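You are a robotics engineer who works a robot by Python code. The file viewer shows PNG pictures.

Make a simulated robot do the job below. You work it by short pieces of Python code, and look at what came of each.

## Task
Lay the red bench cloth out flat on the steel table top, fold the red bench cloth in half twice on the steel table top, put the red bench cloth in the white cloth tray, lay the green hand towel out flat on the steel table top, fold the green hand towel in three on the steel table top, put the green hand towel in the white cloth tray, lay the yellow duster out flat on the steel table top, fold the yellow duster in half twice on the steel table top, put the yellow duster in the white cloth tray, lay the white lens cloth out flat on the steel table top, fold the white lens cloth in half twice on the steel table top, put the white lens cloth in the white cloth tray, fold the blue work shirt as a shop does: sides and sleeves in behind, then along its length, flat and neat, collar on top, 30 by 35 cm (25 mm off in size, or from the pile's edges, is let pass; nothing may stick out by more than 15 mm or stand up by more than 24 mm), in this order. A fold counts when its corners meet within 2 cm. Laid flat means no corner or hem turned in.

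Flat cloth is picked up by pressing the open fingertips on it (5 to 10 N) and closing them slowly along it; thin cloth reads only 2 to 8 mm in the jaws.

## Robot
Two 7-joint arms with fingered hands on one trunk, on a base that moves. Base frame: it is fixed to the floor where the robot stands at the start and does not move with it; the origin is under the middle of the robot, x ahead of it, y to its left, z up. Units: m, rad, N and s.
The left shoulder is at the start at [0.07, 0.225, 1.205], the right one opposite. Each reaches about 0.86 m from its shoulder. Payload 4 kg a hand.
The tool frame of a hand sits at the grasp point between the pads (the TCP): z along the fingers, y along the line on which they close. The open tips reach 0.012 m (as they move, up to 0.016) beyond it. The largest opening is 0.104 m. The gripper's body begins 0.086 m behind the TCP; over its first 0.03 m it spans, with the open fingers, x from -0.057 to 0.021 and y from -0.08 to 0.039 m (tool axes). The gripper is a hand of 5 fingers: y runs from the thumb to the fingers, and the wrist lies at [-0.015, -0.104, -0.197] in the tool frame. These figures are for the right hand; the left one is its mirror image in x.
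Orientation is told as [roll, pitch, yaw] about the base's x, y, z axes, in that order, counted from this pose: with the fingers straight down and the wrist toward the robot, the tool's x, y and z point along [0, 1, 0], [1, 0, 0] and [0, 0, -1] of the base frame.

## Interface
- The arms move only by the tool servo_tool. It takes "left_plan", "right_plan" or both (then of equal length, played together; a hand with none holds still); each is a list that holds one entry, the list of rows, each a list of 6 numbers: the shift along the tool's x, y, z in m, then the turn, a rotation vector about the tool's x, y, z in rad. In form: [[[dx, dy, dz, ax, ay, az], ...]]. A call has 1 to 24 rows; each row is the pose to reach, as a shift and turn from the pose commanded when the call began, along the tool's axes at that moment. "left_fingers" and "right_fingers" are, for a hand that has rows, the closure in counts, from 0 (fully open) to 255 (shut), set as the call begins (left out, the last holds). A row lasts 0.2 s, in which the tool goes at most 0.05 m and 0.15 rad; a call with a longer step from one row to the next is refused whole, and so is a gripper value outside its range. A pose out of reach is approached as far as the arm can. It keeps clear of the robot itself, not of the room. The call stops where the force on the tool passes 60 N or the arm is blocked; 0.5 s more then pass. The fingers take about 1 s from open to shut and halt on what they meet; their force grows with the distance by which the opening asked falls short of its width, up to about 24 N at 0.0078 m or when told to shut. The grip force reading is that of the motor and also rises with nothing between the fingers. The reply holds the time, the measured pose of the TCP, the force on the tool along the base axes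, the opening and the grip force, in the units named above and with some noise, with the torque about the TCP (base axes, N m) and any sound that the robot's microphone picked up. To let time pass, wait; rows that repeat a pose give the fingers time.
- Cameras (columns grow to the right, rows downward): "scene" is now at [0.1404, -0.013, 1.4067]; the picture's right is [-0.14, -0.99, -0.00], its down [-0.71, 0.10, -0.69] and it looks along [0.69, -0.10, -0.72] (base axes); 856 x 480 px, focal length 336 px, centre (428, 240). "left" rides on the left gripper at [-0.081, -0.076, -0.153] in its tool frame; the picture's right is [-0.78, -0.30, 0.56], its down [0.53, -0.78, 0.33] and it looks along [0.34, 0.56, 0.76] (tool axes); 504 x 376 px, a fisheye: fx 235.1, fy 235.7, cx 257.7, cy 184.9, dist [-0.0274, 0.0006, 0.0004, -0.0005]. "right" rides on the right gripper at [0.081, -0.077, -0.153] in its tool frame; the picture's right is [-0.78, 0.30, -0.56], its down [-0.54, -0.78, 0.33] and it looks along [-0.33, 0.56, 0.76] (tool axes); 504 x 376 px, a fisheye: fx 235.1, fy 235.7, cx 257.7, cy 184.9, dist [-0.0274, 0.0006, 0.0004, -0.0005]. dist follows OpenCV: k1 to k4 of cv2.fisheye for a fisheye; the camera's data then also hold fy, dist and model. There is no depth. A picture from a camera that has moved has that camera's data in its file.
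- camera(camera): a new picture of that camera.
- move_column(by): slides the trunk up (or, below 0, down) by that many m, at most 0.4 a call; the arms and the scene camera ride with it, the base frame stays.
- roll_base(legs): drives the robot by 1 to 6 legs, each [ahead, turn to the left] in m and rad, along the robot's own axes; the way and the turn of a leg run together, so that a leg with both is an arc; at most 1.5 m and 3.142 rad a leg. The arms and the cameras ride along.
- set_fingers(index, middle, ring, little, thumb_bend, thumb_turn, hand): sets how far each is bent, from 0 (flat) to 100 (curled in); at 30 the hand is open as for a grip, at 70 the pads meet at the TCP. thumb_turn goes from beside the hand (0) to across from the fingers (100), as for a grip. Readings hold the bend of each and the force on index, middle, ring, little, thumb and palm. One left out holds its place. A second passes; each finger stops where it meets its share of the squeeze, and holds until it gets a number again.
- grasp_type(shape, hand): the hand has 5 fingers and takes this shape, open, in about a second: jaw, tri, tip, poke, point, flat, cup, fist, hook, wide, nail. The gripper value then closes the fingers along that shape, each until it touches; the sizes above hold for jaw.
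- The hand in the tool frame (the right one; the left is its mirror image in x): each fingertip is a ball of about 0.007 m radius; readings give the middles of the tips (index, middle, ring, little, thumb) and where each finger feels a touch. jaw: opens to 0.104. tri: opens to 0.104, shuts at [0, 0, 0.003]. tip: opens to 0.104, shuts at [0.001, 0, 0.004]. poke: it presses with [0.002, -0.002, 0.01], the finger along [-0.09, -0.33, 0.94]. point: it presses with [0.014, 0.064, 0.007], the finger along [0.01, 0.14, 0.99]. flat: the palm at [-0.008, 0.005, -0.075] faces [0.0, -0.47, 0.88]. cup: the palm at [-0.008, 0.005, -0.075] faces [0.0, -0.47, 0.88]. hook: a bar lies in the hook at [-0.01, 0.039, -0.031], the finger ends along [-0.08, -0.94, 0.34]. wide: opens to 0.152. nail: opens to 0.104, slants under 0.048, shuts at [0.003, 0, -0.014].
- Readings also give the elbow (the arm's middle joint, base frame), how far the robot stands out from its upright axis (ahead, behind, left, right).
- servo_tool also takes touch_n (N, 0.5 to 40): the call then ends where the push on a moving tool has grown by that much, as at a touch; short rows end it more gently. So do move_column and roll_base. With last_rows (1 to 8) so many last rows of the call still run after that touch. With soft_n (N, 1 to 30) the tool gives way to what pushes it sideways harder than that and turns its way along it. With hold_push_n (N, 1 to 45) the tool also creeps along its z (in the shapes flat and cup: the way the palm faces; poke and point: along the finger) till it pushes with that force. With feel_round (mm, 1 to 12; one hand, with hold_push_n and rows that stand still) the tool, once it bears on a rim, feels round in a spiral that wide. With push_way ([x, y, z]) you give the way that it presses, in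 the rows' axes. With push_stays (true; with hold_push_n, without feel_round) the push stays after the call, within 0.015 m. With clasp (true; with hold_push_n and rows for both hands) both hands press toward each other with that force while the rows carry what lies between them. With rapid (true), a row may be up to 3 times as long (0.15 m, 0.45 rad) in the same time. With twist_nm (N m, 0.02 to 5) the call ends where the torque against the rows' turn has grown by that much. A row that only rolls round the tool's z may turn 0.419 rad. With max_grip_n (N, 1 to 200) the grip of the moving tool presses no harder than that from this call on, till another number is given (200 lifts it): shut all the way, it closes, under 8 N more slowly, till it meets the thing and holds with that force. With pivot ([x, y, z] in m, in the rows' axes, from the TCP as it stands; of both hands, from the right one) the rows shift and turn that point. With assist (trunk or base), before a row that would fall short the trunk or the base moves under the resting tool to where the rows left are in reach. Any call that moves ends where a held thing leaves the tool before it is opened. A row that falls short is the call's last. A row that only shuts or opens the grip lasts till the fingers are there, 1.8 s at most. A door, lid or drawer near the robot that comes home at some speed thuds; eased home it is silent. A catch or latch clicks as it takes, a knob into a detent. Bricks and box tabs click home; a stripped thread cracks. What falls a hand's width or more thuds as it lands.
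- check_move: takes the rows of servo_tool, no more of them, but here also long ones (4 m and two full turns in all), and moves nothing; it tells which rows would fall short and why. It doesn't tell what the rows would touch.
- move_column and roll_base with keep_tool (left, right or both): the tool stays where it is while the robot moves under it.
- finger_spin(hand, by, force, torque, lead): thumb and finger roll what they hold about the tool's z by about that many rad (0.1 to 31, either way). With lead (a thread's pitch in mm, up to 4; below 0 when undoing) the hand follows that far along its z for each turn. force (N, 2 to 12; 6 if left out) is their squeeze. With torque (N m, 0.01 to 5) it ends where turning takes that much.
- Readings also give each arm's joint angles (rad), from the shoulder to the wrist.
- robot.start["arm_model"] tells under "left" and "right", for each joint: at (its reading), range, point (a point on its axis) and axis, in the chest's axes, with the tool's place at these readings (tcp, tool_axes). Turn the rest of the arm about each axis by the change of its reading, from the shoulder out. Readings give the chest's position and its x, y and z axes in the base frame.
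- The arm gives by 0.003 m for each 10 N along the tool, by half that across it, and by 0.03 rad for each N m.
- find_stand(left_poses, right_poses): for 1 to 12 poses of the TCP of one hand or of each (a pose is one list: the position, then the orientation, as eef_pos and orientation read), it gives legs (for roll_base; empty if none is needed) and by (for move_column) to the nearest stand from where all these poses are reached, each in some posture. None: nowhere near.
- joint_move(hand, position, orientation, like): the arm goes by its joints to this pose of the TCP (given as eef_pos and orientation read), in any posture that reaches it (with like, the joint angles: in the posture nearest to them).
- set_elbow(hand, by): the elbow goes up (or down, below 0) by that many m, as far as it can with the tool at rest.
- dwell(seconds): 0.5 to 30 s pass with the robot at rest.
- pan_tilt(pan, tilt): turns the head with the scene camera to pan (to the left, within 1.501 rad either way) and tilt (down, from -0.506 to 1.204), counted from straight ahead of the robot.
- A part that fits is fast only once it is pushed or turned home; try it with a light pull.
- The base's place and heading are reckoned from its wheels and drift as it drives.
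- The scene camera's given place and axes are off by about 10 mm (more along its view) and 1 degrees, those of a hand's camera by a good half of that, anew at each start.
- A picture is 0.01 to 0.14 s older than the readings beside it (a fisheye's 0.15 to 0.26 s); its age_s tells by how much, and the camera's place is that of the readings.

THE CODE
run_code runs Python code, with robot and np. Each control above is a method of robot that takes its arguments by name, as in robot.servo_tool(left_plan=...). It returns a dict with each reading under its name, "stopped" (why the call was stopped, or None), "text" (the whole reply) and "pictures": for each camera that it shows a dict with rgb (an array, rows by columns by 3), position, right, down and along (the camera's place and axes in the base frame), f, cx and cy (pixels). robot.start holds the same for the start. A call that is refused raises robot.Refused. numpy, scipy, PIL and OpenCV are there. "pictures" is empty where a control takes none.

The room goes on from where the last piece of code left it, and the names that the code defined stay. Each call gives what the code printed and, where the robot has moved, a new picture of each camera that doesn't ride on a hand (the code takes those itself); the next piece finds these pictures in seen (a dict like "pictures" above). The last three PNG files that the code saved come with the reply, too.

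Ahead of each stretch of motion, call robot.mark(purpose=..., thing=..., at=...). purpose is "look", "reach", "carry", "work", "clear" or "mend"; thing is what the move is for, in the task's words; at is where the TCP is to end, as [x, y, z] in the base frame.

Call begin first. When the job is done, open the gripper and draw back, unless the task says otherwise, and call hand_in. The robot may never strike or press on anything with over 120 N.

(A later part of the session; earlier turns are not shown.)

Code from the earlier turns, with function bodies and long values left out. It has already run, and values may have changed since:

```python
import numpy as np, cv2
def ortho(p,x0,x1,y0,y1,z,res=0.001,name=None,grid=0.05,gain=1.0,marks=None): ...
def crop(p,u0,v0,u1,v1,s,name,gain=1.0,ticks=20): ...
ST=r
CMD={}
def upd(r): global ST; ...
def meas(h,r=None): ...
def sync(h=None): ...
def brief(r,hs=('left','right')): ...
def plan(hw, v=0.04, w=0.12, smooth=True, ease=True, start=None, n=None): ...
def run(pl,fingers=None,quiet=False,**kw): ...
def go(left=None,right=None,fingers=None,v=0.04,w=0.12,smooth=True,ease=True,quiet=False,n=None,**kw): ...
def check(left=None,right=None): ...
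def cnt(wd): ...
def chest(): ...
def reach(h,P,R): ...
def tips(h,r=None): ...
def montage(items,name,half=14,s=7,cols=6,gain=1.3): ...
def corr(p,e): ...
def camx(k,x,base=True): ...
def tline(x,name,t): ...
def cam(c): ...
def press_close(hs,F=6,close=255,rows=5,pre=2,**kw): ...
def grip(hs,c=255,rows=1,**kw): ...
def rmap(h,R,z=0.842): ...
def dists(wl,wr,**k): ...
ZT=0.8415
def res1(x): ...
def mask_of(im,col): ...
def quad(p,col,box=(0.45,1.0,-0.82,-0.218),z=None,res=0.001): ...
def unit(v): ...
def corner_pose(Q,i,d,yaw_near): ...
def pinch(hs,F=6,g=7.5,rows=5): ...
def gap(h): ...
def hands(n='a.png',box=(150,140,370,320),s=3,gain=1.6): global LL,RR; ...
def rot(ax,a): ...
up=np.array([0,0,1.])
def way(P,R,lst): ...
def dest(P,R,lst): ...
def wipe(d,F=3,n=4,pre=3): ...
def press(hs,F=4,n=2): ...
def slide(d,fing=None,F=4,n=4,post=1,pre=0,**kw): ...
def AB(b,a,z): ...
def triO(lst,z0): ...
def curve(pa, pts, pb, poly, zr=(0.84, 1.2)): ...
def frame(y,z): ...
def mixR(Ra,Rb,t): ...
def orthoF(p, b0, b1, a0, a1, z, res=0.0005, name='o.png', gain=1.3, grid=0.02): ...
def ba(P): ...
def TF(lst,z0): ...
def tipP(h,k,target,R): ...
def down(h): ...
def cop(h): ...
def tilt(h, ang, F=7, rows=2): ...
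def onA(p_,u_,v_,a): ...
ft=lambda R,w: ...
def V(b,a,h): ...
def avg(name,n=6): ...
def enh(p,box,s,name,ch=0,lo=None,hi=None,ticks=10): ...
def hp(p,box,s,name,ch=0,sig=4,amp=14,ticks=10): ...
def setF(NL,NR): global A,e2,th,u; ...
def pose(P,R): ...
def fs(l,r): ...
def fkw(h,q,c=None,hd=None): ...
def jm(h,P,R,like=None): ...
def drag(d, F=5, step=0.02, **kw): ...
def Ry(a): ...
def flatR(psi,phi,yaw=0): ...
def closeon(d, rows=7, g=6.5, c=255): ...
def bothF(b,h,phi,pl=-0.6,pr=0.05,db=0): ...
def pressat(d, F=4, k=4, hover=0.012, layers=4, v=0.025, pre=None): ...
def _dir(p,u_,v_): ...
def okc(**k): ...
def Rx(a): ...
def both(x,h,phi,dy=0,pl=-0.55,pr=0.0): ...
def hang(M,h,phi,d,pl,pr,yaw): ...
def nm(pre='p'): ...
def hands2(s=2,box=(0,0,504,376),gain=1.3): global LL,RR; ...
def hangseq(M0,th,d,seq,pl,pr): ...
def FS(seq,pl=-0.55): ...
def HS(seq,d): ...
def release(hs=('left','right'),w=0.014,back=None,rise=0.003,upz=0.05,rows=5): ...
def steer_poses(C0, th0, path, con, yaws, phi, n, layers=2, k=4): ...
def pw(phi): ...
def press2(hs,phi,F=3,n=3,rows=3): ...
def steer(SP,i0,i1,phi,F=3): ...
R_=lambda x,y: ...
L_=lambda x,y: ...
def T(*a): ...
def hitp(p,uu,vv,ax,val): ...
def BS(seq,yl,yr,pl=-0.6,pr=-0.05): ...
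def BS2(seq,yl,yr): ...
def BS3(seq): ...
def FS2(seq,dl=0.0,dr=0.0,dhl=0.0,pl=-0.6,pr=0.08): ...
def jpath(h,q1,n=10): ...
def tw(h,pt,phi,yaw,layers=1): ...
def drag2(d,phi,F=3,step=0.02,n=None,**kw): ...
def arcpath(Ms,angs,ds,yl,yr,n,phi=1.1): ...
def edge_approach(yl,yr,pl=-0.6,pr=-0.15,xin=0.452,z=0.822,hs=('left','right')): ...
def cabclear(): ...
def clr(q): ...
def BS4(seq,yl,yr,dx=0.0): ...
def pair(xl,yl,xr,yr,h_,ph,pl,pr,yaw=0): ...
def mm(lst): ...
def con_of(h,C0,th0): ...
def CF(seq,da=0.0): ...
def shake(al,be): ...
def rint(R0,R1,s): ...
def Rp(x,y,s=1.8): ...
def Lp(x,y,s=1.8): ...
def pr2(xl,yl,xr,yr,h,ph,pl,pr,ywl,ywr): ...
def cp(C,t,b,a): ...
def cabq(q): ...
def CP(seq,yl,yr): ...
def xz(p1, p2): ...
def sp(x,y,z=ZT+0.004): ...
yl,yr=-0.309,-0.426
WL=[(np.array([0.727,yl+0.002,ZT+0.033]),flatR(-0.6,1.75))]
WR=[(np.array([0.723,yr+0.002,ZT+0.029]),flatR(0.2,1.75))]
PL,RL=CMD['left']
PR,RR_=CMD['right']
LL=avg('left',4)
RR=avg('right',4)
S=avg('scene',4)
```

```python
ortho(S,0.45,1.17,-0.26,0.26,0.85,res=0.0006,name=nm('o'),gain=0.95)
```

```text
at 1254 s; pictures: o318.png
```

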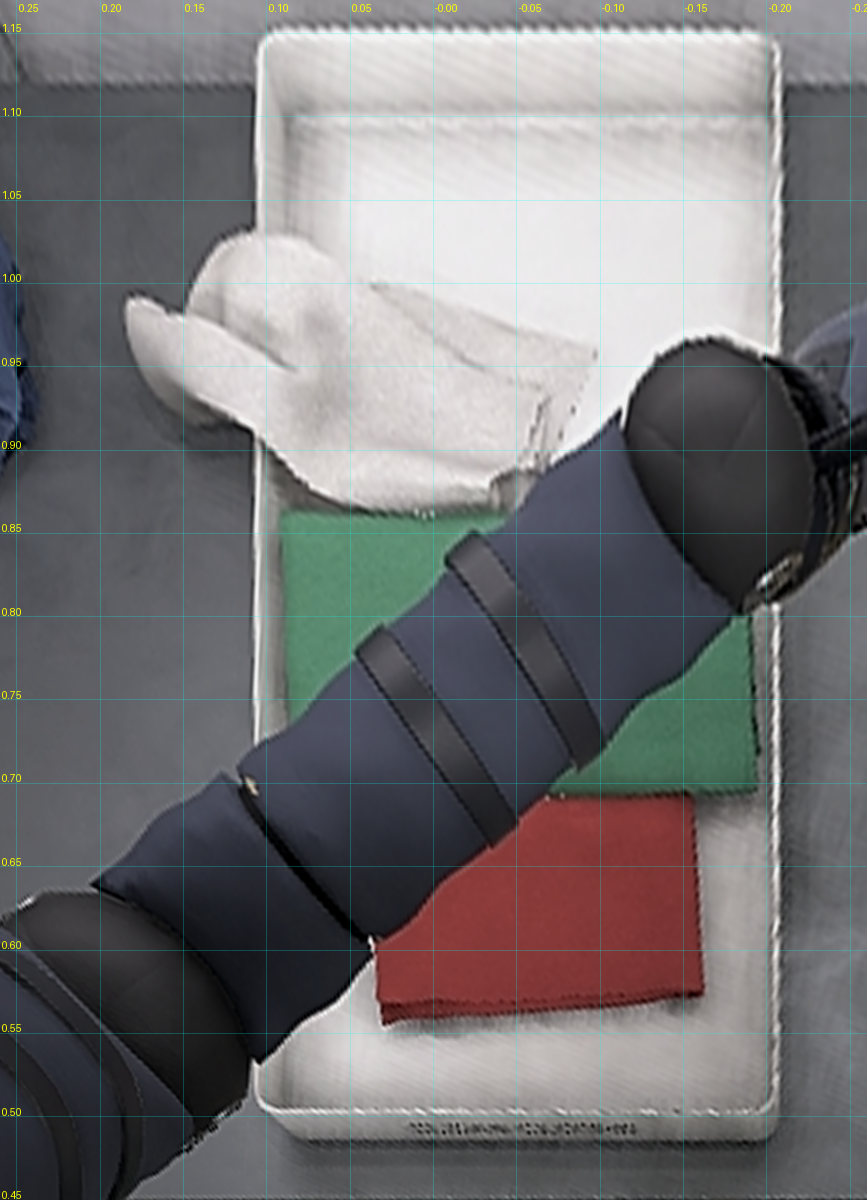

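```python
ph=1.15; C0=np.array([0.672,-0.367]); th0=0.0
RLt=flatR(0,ph,-0.85); PRt,RRt=tw('right',(0.640,-0.418),ph,0.2,layers=4)
Lw=[(tipP('left',4,[0.733,-0.301,0.895],RLt),RLt),(tipP('left',4,[0.733,-0.300,0.880],RLt),RLt)]
Lw2=[(tipP('left',4,[0.733,-0.293,0.868],RLt),RLt),(tipP('left',4,[0.733,-0.292,0.857],RLt),RLt)]
print(okc(left=Lw+Lw2,right=[(PRt+up*0.04,RRt),(PRt+up*0.002,RRt)]*2))
robot.mark(purpose='work',thing='yellow duster',at=[0.745,-0.305,0.868])
r=go(left=Lw,right=[(PRt+np.array([0.01,0,0.04]),RRt),(PRt-up*0.001,RRt)],v=0.03)
r=go(left=Lw2,v=0.008)
press2(('left','right'),ph)
hands2(s=1.8)
```

```text
True
left p [0.7457, -0.3141, 0.8913] o [-0.008, -0.422, -0.844] F [0.5, -0.4, 0.2] w 0.0274 gf 0.2 ff [0.0, 0.0, 0.0, 0.0, 0.0, 0.1] el [0.4804, 0.0827, 1.1049]
right p [0.6578, -0.4126, 0.8655] o [-0.002, -0.415, 0.202] F [0.1, -0.8, 0.2] w 0.0261 gf 0.1 ff [0.1, 0.0, 0.0, 0.1, 0.0, 0.0] el [0.2029, -0.5655, 1.0616]
t 1256.6 stopped None 
left p [0.7443, -0.306, 0.8688] o [-0.008, -0.422, -0.844] F [-0.4, 0.9, 0.4] w 0.0274 gf 0.2 ff [0.0, 0.0, 0.1, 0.0, 0.0, 0.0] el [0.4746, 0.0815, 1.0951]
t 1258.2 stopped None 
press [([0.7444, -0.305, 0.8666], [-1.2, 1.0, 1.8], [0.0, 0.1, 0.1, 0.0, 0.1, 0.0]), ([0.6576, -0.4116, 0.8631], [-0.5, -0.1, 2.1], [0.0, 0.0, 0.0, 0.1, 0.0, 0.0])]
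at 1259 s; pictures: scene, h319.png
```

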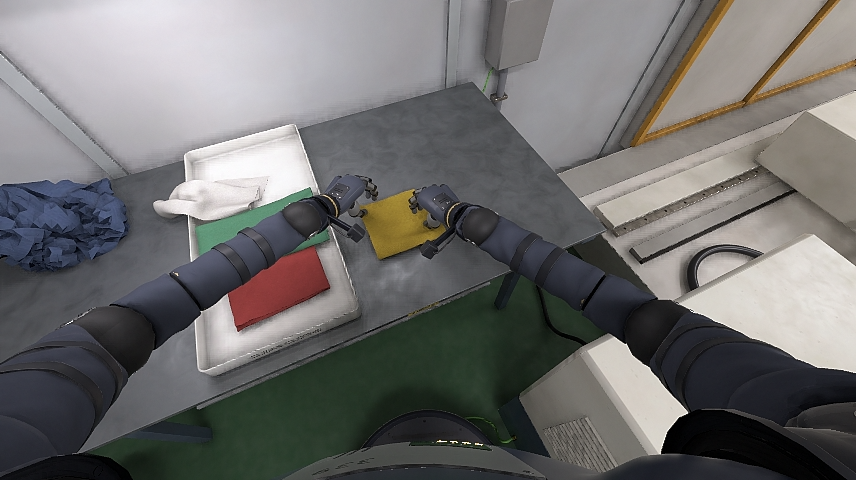

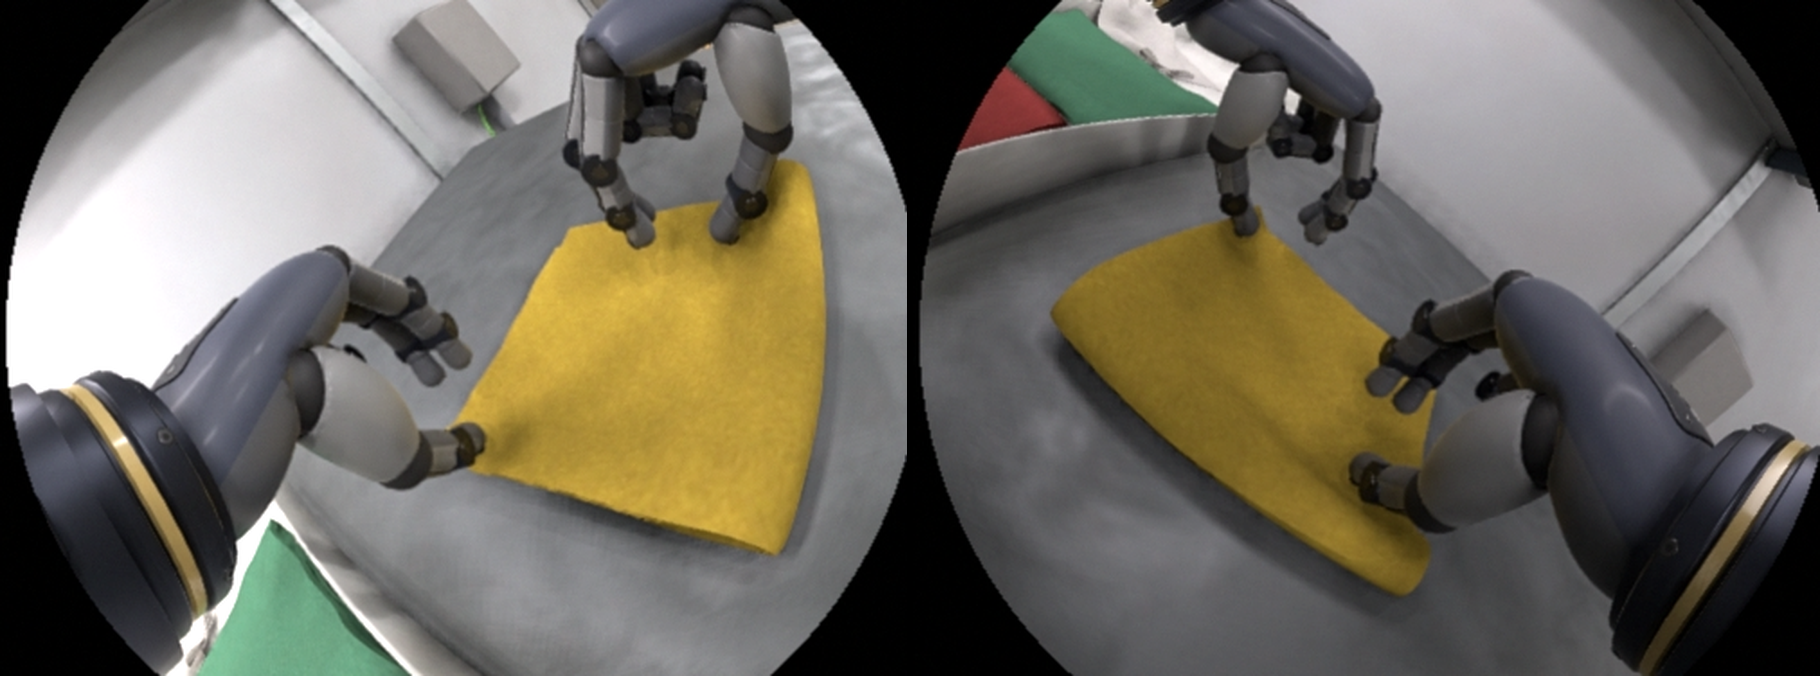

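```python
LL=avg('left',3); ortho(LL,0.70,0.79,-0.49,-0.39,ZT+0.004,res=0.00015,name=nm('o'),grid=0.01,gain=1.2)
con={h:con_of(h,C0,th0) for h in ('left','right')}; print(con)
path=[(0.668,-0.372,0.75),(0.66,-0.375,1.571)]
SP=steer_poses(C0,th0,path,con,{'left':(-0.85,-0.25),'right':(0.2,0.85)},ph,12,layers=4)
ok_=okc(left=SP['left'],right=SP['right']); print(ok_)
if ok_:
    steer(SP,0,12,ph)
    hands2(s=1.8)
```

```text
{'left': (np.float64(0.06119721204319839), np.float64(0.07515663923978894)), 'right': (np.float64(-0.03184068380432481), np.float64(-0.04919860830415207))}
True
left p [0.6036, -0.3182, 0.8614] o [-0.008, -0.424, -0.245] F [0.5, 1.3, 5.4] w 0.0267 gf 0.0 ff [0.1, 0.0, 0.0, 0.0, 0.1, 0.0] el [0.2617, -0.0009, 0.9938]
right p [0.7202, -0.3943, 0.8639] o [-0.003, -0.413, 0.849] F [-0.6, -0.3, 2.4] w 0.0279 gf 0.0 ff [0.0, 0.0, 0.0, 0.0, 0.1, 0.1] el [0.3692, -0.5015, 1.1854]
t 1262.0 stopped None
at 1262 s; pictures: scene, o320.png, h321.png
```

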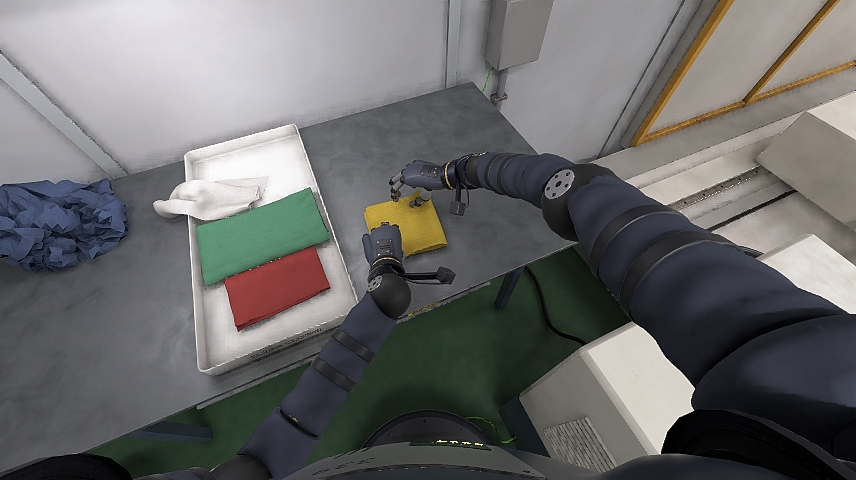

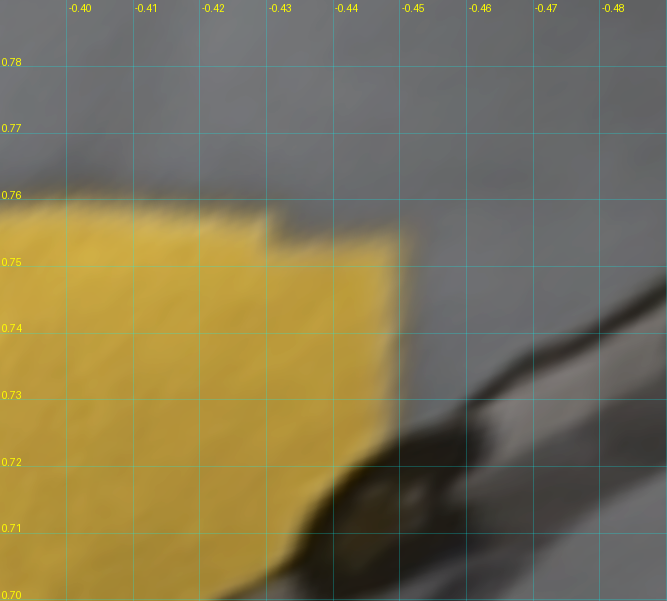

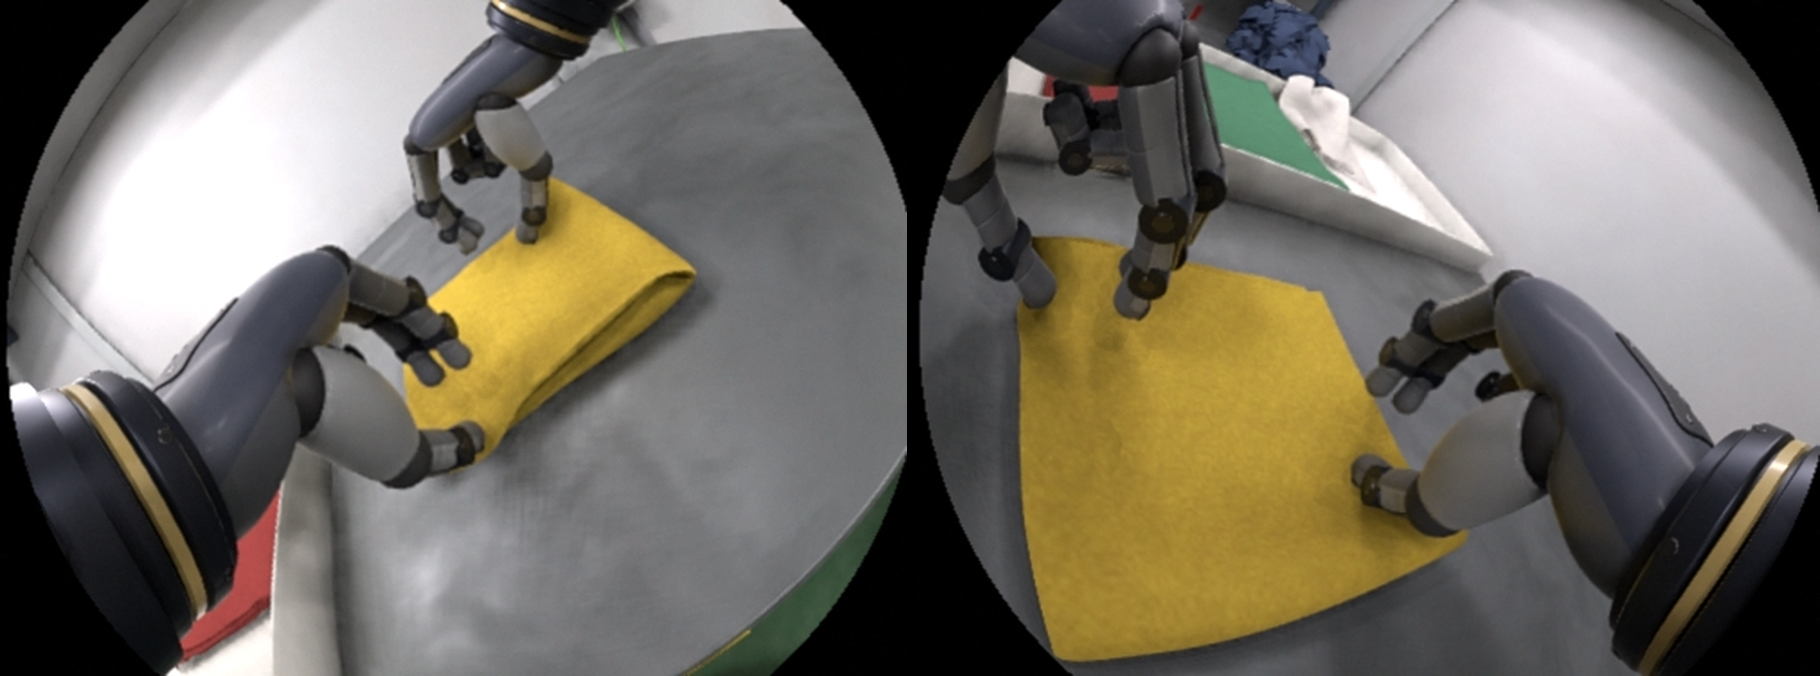

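```python
PL,RL=meas('left'); PR,RR_=meas('right')
RLt=flatR(0,ph,-0.85); RRt=flatR(0,ph,0.2)
PLh=tipP('left',4,[0.712,-0.345,0.895],RLt); PRh=tipP('right',4,[0.615,-0.425,0.895],RRt)
Lw=[(PL+up*0.04,RL),(np.array([0.66,-0.315,0.915]),flatR(0,ph,-0.55)),(PLh,RLt)]; Rw=[(PR+up*0.04,RR_),(np.array([0.675,-0.445,0.915]),flatR(0,ph,0.52)),(PRh,RRt)]
print(okc(left=Lw,right=Rw))
r=go(left=Lw[:2],right=Rw[:2],v=0.035)
hands2(s=1.8); S=avg('scene',3)
```

```text
True
left p [0.6586, -0.3155, 0.9129] o [0.002, -0.415, -0.554] F [-0.4, 0.3, -0.3] w 0.0267 gf 0.2 ff [0.0, 0.0, 0.0, 0.0, 0.1, 0.0] el [0.3761, 0.0635, 1.0265]
right p [0.6749, -0.4464, 0.914] o [0.003, -0.422, 0.518] F [-0.8, 0.6, 0.1] w 0.0261 gf 0.0 ff [0.0, 0.1, 0.0, 0.0, 0.0, 0.1] el [0.2893, -0.6442, 1.2172]
t 1264.3 stopped None
at 1264 s; pictures: scene, h322.png
```

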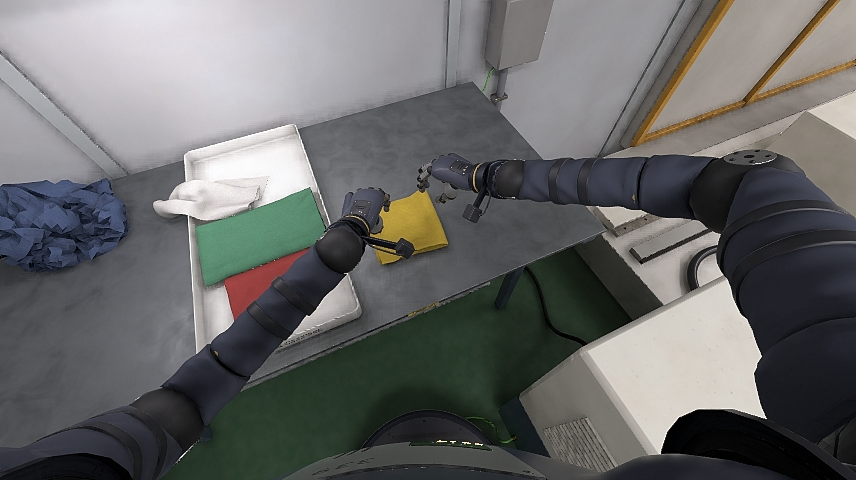

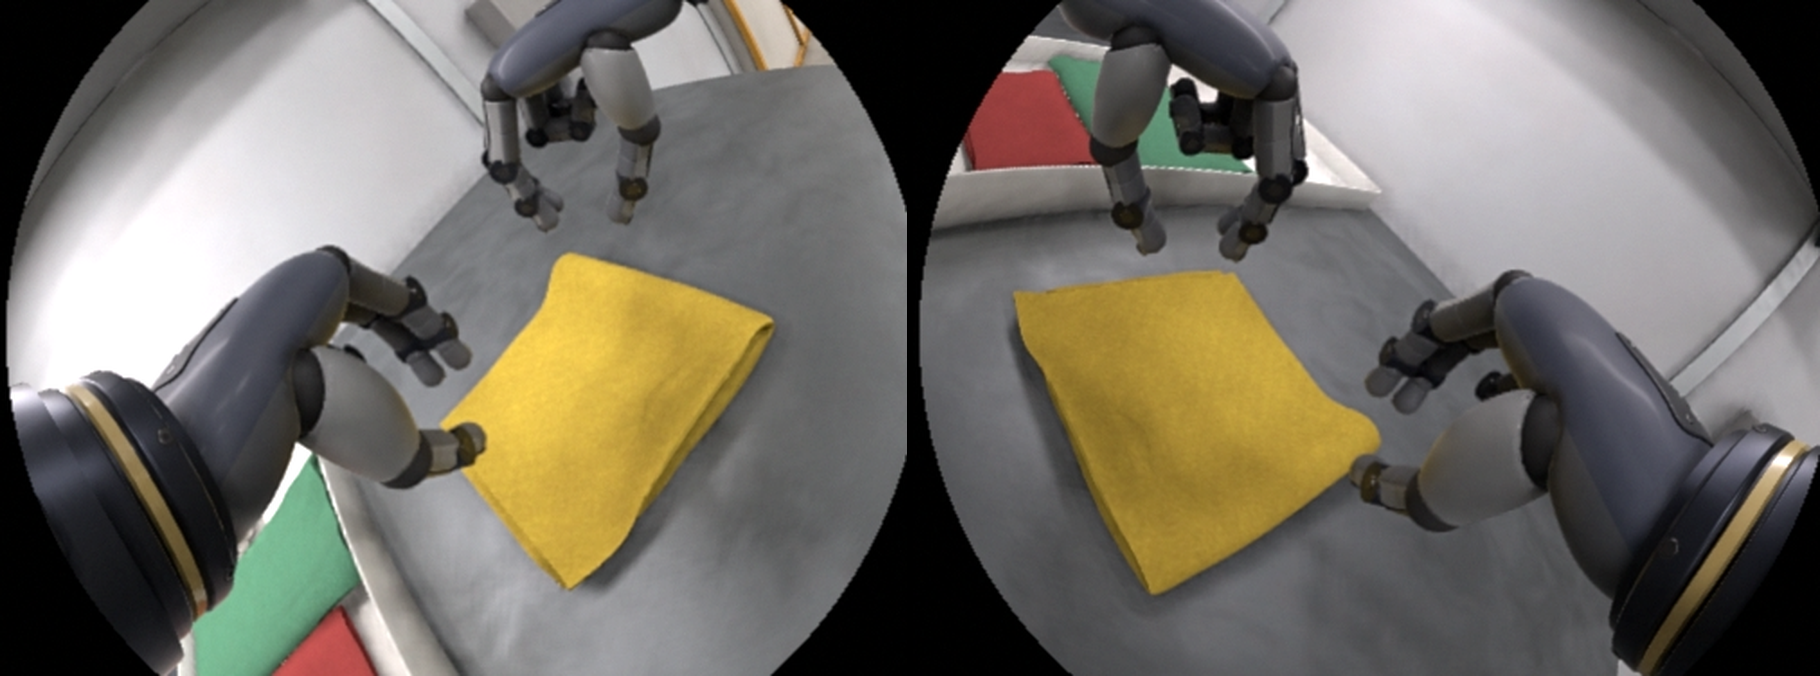

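```python
RR=avg('right',4); crop(RR,150,135,210,175,14,nm('c'),gain=1.7)
ortho(RR,0.55,0.78,-0.49,-0.26,ZT+0.005,res=0.00025,name=nm('o'),grid=0.02,gain=1.5)
T(Lp(570,588),Rp(1015,292)); T(Lp(774,321),Rp(1155,594))
```

```text
[ 0.5802 -0.2806  0.8512] [0.0008, 0.0008]
[ 0.5688 -0.4392  0.8458] [0.0005, 0.0005]
at 1264 s; pictures: c323.png, o324.png
```

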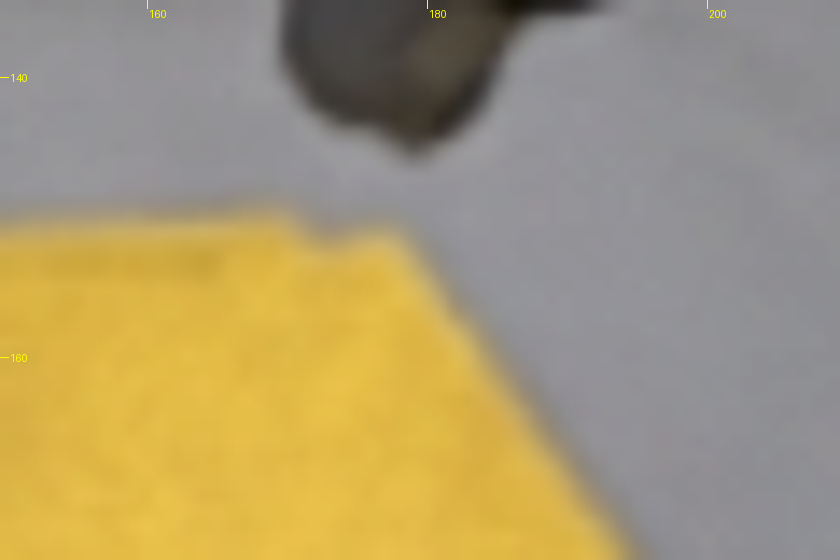

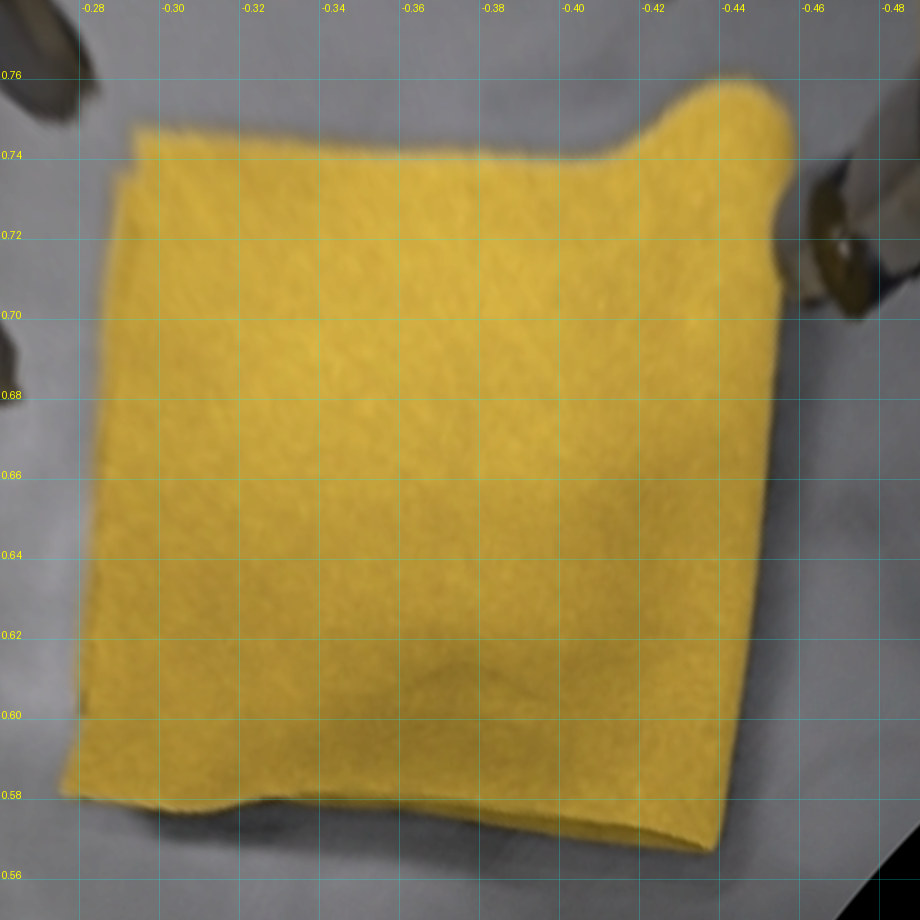

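```python
C0=np.array([0.660,-0.367]); th0=-0.07
PLt,RLt=tw('left',cp(C0,th0,0.05,0.022),ph,-0.9,layers=4); PRt,RRt=tw('right',cp(C0,th0,-0.045,-0.042),ph,0.3,layers=4)
con={'left':(0.05,0.022),'right':(-0.045,-0.042)}
path=[(0.63,-0.367,0.75),(0.575,-0.366,1.42),(0.504,-0.365,1.571)]
yaws={'left':(-0.9,-0.4),'right':(0.3,0.6)}
SP=steer_poses(C0,th0,path,con,yaws,ph,14,layers=4)
ok_=okc(left=[(PLt+up*0.035,RLt)]+SP['left'],right=[(PRt+up*0.035,RRt)]+SP['right']); print(ok_)
if ok_:
    r=go(left=[(PLt+up*0.035,RLt),(PLt,RLt)],right=[(PRt+up*0.035,RRt),(PRt,RRt)],v=0.03)
    press2(('left','right'),ph)
    con={h:con_of(h,C0,th0) for h in ('left','right')}; print(con)
    SP=steer_poses(C0,th0,path,con,yaws,ph,14,layers=4)
    steer(SP,0,11,ph)
    S=avg('scene',2); ortho(S,0.38,0.72,-0.55,-0.2,ZT+0.005,res=0.0004,name=nm('o')); hands2(s=1.8)
```

```text
True
left p [0.7226, -0.3618, 0.8625] o [0.0, -0.418, -0.901] F [-0.3, 0.8, 2.5] w 0.0264 gf 0.0 ff [0.1, 0.1, 0.0, 0.0, 0.0, 0.0] el [0.4635, 0.0373, 1.0782]
right p [0.6291, -0.3975, 0.8635] o [0.006, -0.426, 0.306] F [-0.2, -0.9, 3.5] w 0.0261 gf 0.1 ff [0.0, 0.0, 0.1, 0.0, 0.1, 0.1] el [0.2065, -0.6082, 1.0872]
t 1266.2 stopped None 
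press [([0.7226, -0.3618, 0.8624], [-1.1, -0.1, 2.3], [0.1, 0.1, 0.0, 0.0, 0.0, 0.0]), ([0.6289, -0.3976, 0.8632], [0.2, 0.1, 1.9], [0.0, 0.0, 0.0, 0.0, 0.0, 0.1])]
{'left': (np.float64(0.050426872943562163), np.float64(0.022039814068695377)), 'right': (np.float64(-0.044651014266098264), np.float64(-0.039224928892983034))}
left p [0.5371, -0.3205, 0.8634] o [0.006, -0.417, -0.409] F [-0.6, 1.2, 3.4] w 0.0275 gf 0.0 ff [0.1, 0.0, 0.0, 0.0, 0.1, 0.0] el [0.209, 0.0208, 0.9942]
right p [0.592, -0.4009, 0.8639] o [0.001, -0.426, 0.593] F [-0.9, -0.9, 3.5] w 0.0282 gf 0.0 ff [0.0, 0.1, 0.1, 0.1, 0.0, 0.0] el [0.224, -0.6552, 1.1528]
t 1270.0 stopped None
at 1270 s; pictures: scene, o325.png, h326.png
```

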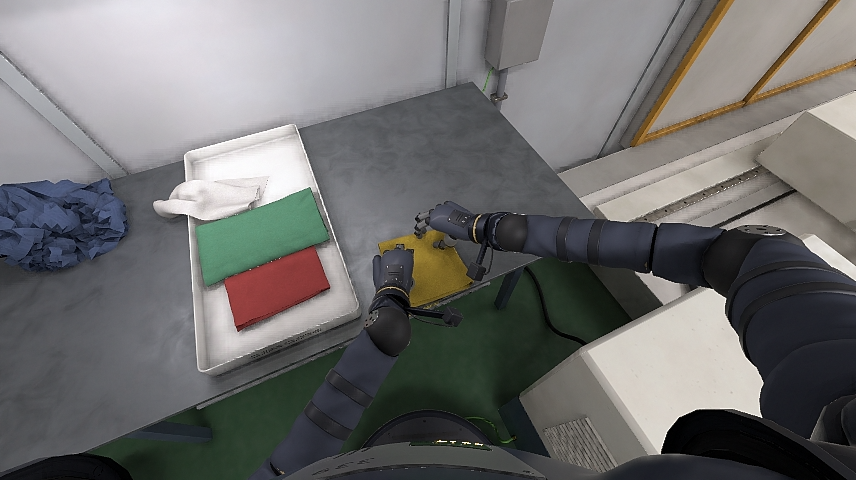

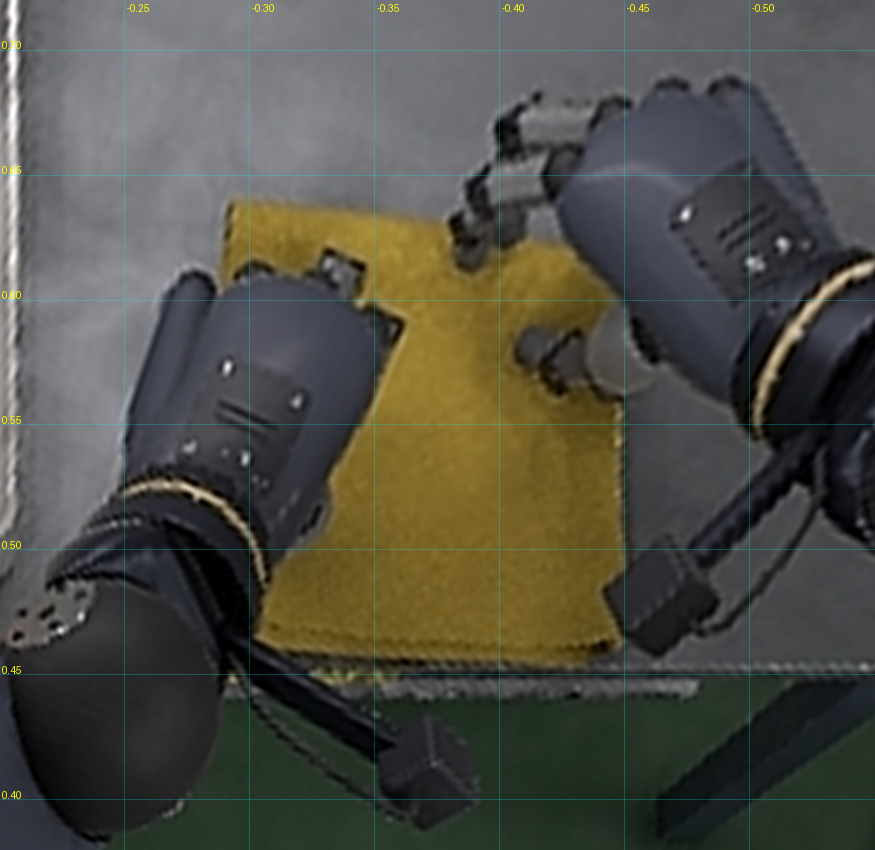

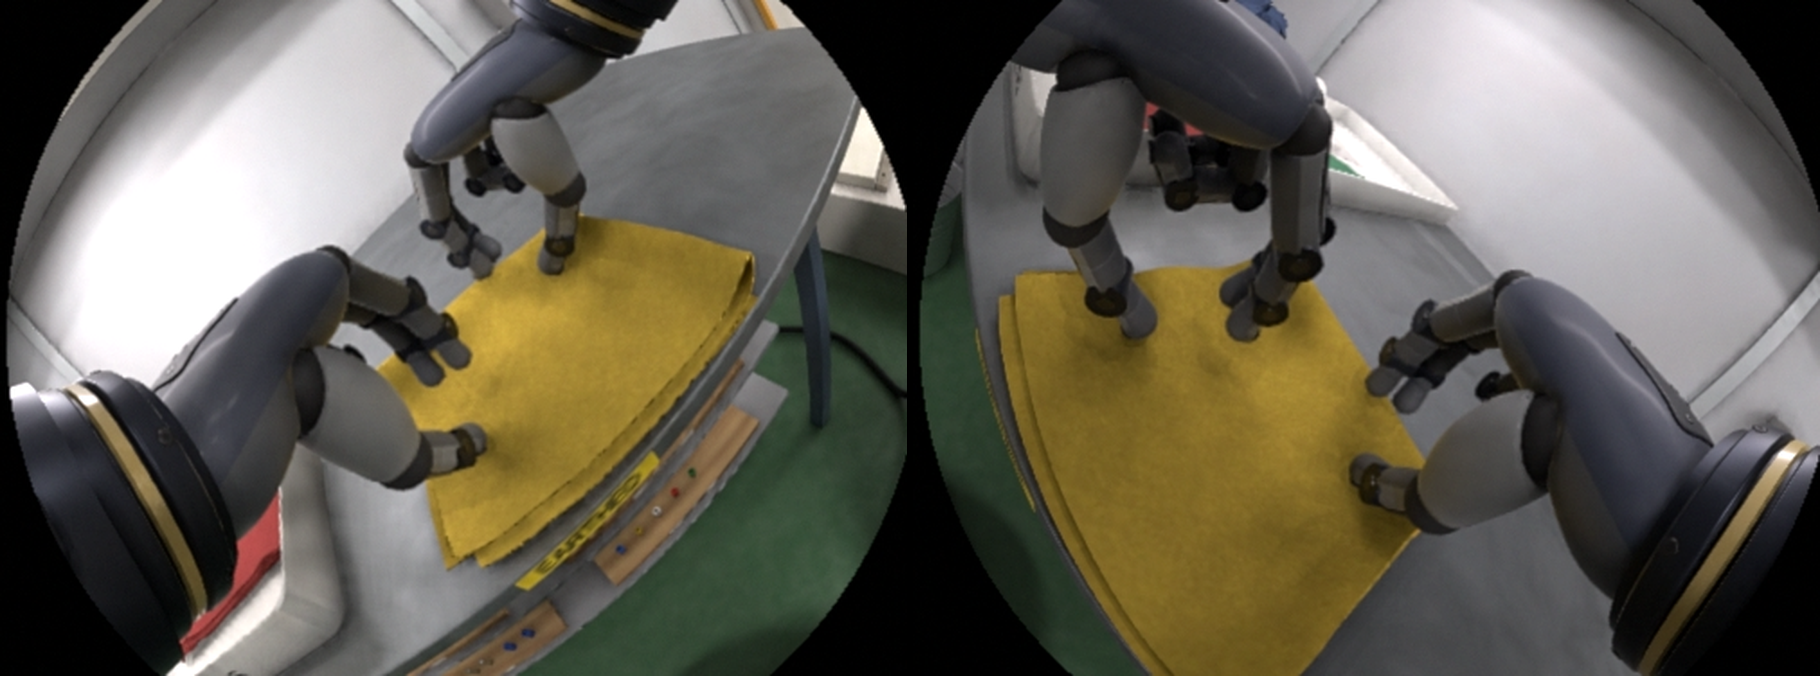

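```python
LL=avg('left',4); ortho(LL,0.44,0.52,-0.35,-0.26,ZT+0.003,res=0.00012,name=nm('o'),grid=0.01,gain=1.3)
steer(SP,11,14,ph)
S=avg('scene',2); ortho(S,0.38,0.72,-0.55,-0.2,ZT+0.005,res=0.0004,name=nm('o')); hands2(s=1.8)
```

```text
left p [0.4983, -0.3201, 0.8642] o [0.005, -0.419, -0.403] F [1.3, -0.8, 3.5] w 0.025 gf 0.0 ff [0.0, 0.0, 0.0, 0.0, 0.0, 0.1] el [0.1778, 0.0255, 0.9978]
right p [0.5558, -0.4003, 0.863] o [0.001, -0.425, 0.605] F [0.4, 0.0, 2.1] w 0.0261 gf 0.1 ff [0.1, 0.0, 0.1, 0.0, 0.0, 0.1] el [0.1935, -0.6668, 1.1452]
t 1271.1 stopped None
at 1271 s; pictures: scene, o327.png, o328.png, h329.png
```

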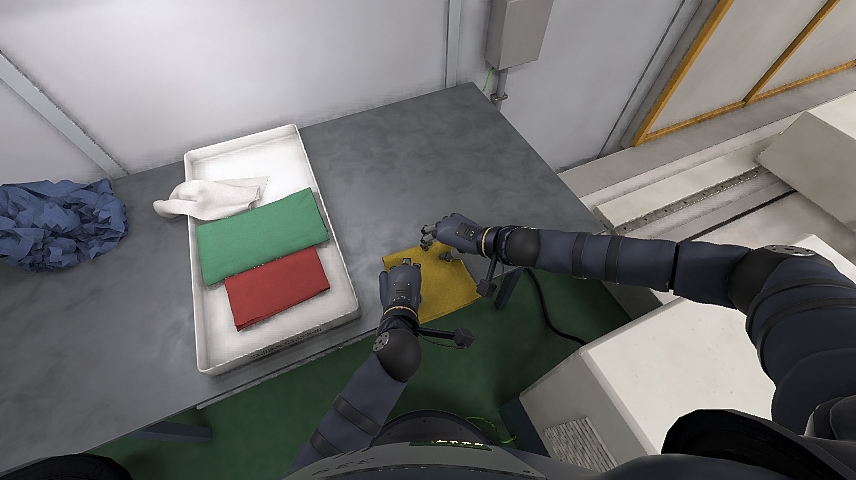

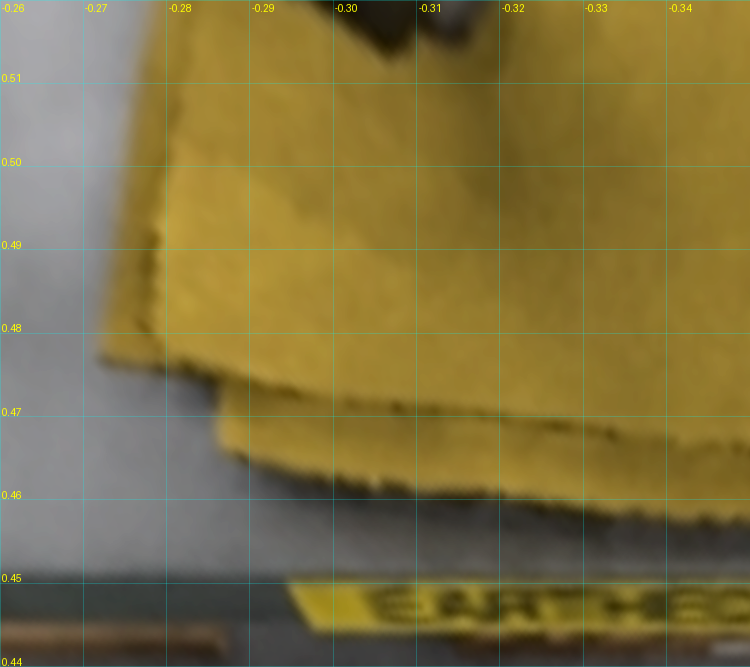

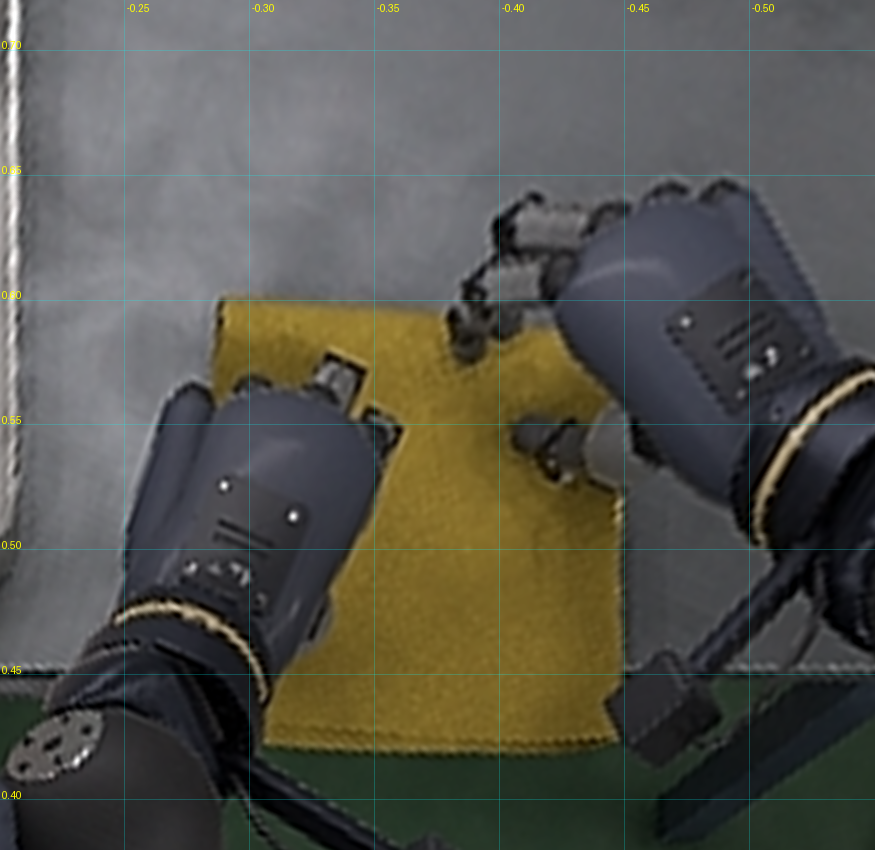

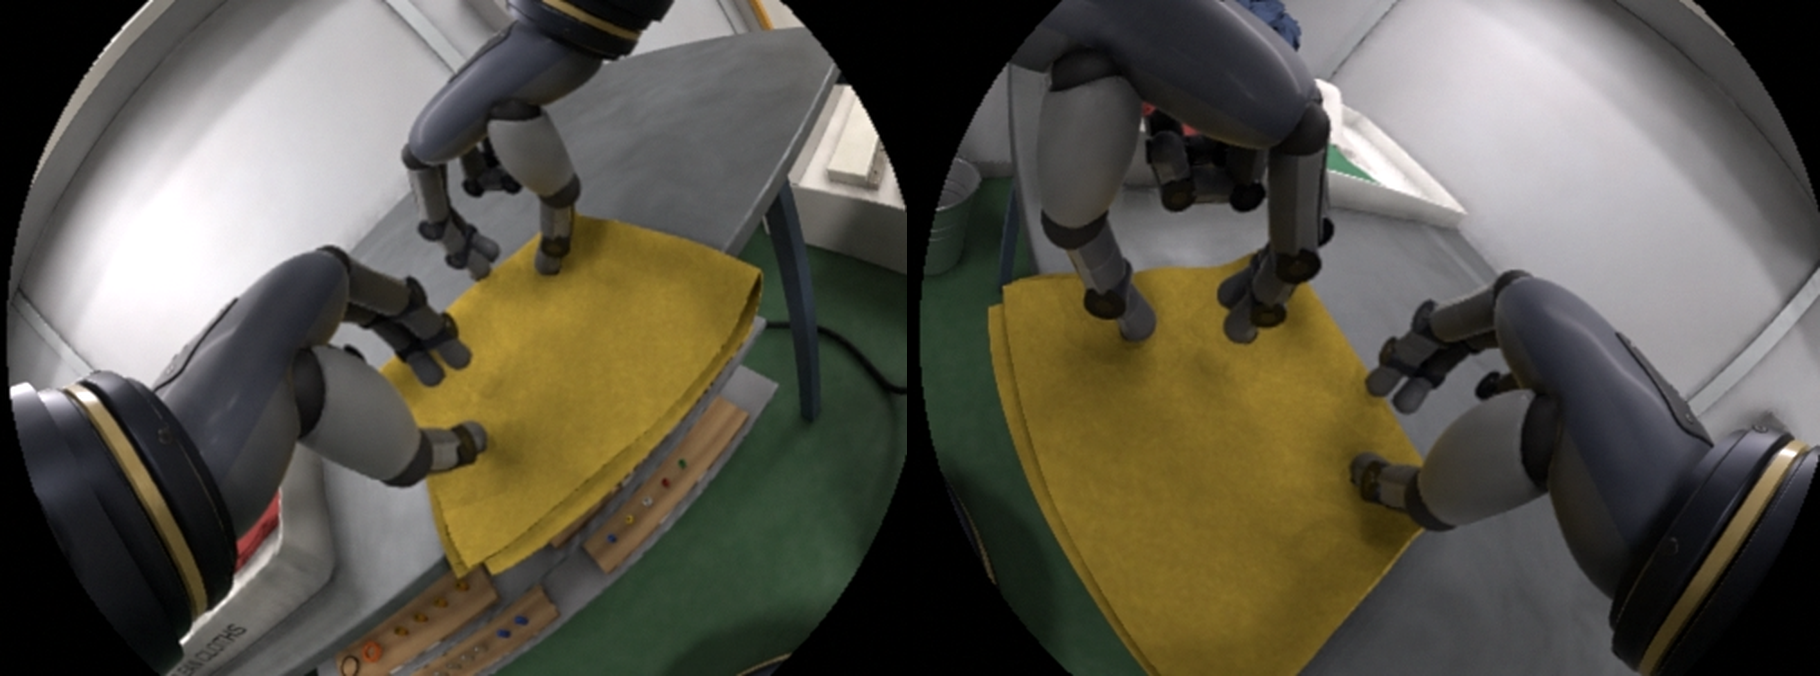

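```python
C1=np.array([0.504,-0.365])
SP=steer_poses(C1,1.571,[(0.499,-0.365,1.571+0.06)],con,{'left':(-0.4,-0.38),'right':(0.6,0.6)},ph,3,layers=4)
steer(SP,0,3,ph)
yl,yr=-0.312,-0.424
W=edge_approach(yl,yr,pl=-0.7,pr=-0.02,xin=0.445,z=0.835)
W['left'][1]=(np.array([0.43,-0.295,0.915]),flatR(-0.4,0.75,-0.3)); W['right'][1]=(np.array([0.46,-0.43,0.925]),flatR(0.1,0.85,0.25))
W['right'][2]=(np.array([0.388,yr,0.895]),flatR(-0.04,0.47)); W['right'][3]=(np.array([0.383,yr,0.838]),W['right'][3][1])
robot.mark(purpose='reach',thing='yellow duster',at=[0.44,-0.367,0.85])
r=go(left=W['left'][:1],right=W['right'][:1],v=0.025,quiet=True)
r=go(left=W['left'][1:2],right=W['right'][1:2],fingers={'left':cnt(0.06),'right':cnt(0.06)},v=0.04); print(cabclear(),ST['right_joint angles'])
```

```text
left p [0.4914, -0.322, 0.8639] o [0.001, -0.418, -0.389] F [0.4, 0.0, 2.4] w 0.0287 gf 0.0 ff [0.0, 0.1, 0.0, 0.0, 0.1, 0.1] el [0.1694, 0.0229, 1.0029]
right p [0.5545, -0.398, 0.8626] o [0.001, -0.424, 0.604] F [0.8, 0.2, 2.4] w 0.0261 gf 0.1 ff [0.0, 0.1, 0.0, 0.0, 0.1, 0.0] el [0.1898, -0.6653, 1.1435]
t 1272.1 stopped None 
left p [0.4279, -0.2954, 0.914] o [-0.392, -0.817, -0.302] F [0.3, -0.5, -0.3] w 0.0589 gf 0.2 ff [0.1, 0.0, 0.0, 0.0, 0.0, 0.0] el [0.1965, 0.1437, 1.0271]
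right p [0.4604, -0.4302, 0.9225] o [0.107, -0.718, 0.248] F [0.8, 0.3, -0.2] w 0.0588 gf 0.0 ff [0.1, 0.0, 0.1, 0.0, 0.0, 0.1] el [-0.0164, -0.606, 1.0792]
t 1275.2 stopped None 
0.125 [-0.162, 0.763, -0.583, 1.965, -0.11, -0.007, 0.707]
at 1275 s; pictures: scene
```

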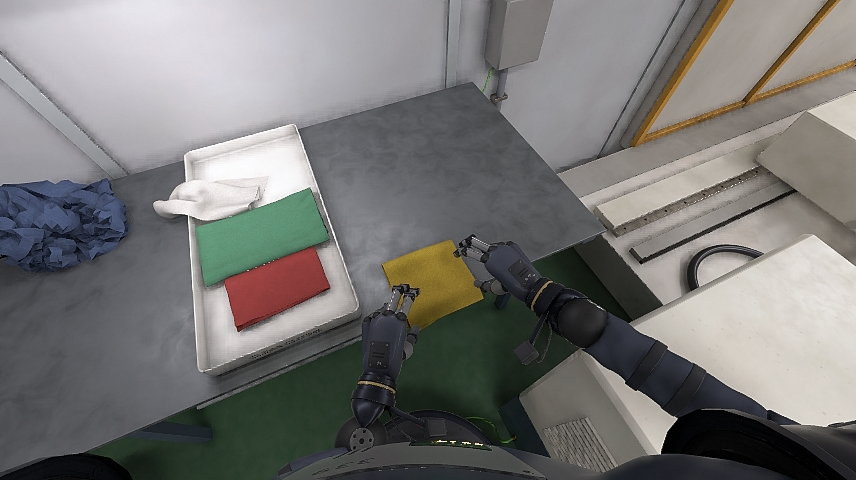

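```python
r=go(left=W['left'][2:3],right=[(np.array([0.39,yr,0.905]),flatR(-0.04,0.52))],v=0.03); print(cabclear(), ST['right_joint angles'])
if ST['right_elbow'][1]<-0.46:
    r=upd(robot.set_elbow(hand='right',by=-0.08)); brief(r,['right']); sync(); print(cabclear(), ST['right_joint angles'])
if ST['right_elbow'][1]>-0.47:
    r=go(left=W['left'][3:4],right=W['right'][3:4],v=0.025); print(cabclear())
hands2(s=1.8,gain=1.5)
```

```text
left p [0.3855, -0.2991, 0.8762] o [-0.615, -1.148, -0.056] F [1.3, 0.3, 0.3] w 0.0589 gf 0.1 ff [0.0, 0.1, 0.0, 0.0, 0.0, 0.0] el [0.2104, 0.0997, 1.0059]
right p [0.3909, -0.4244, 0.9064] o [-0.031, -1.05, -0.011] F [0.8, -0.6, 0.2] w 0.0588 gf 0.1 ff [0.0, 0.0, 0.0, 0.0, 0.1, 0.1] el [-0.1077, -0.3784, 1.0532]
t 1277.5 stopped None 
0.11 [-0.661, 0.119, -0.127, 1.838, -0.29, 0.552, 0.267]
left p [0.3879, -0.2977, 0.8361] o [-0.686, -1.365, -0.011] F [-0.2, -0.5, 0.6] w 0.0589 gf 0.1 ff [0.0, 0.0, 0.0, 0.0, 0.0, 0.0] el [0.2354, 0.0497, 0.9964]
right p [0.383, -0.4246, 0.8405] o [-0.007, -1.369, -0.016] F [0.1, 0.4, -0.2] w 0.0588 gf 0.0 ff [0.0, 0.0, 0.0, 0.0, 0.1, 0.1] el [-0.0309, -0.4088, 1.0149]
t 1279.1 stopped None 
0.1
at 1279 s; pictures: scene, h330.png
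```

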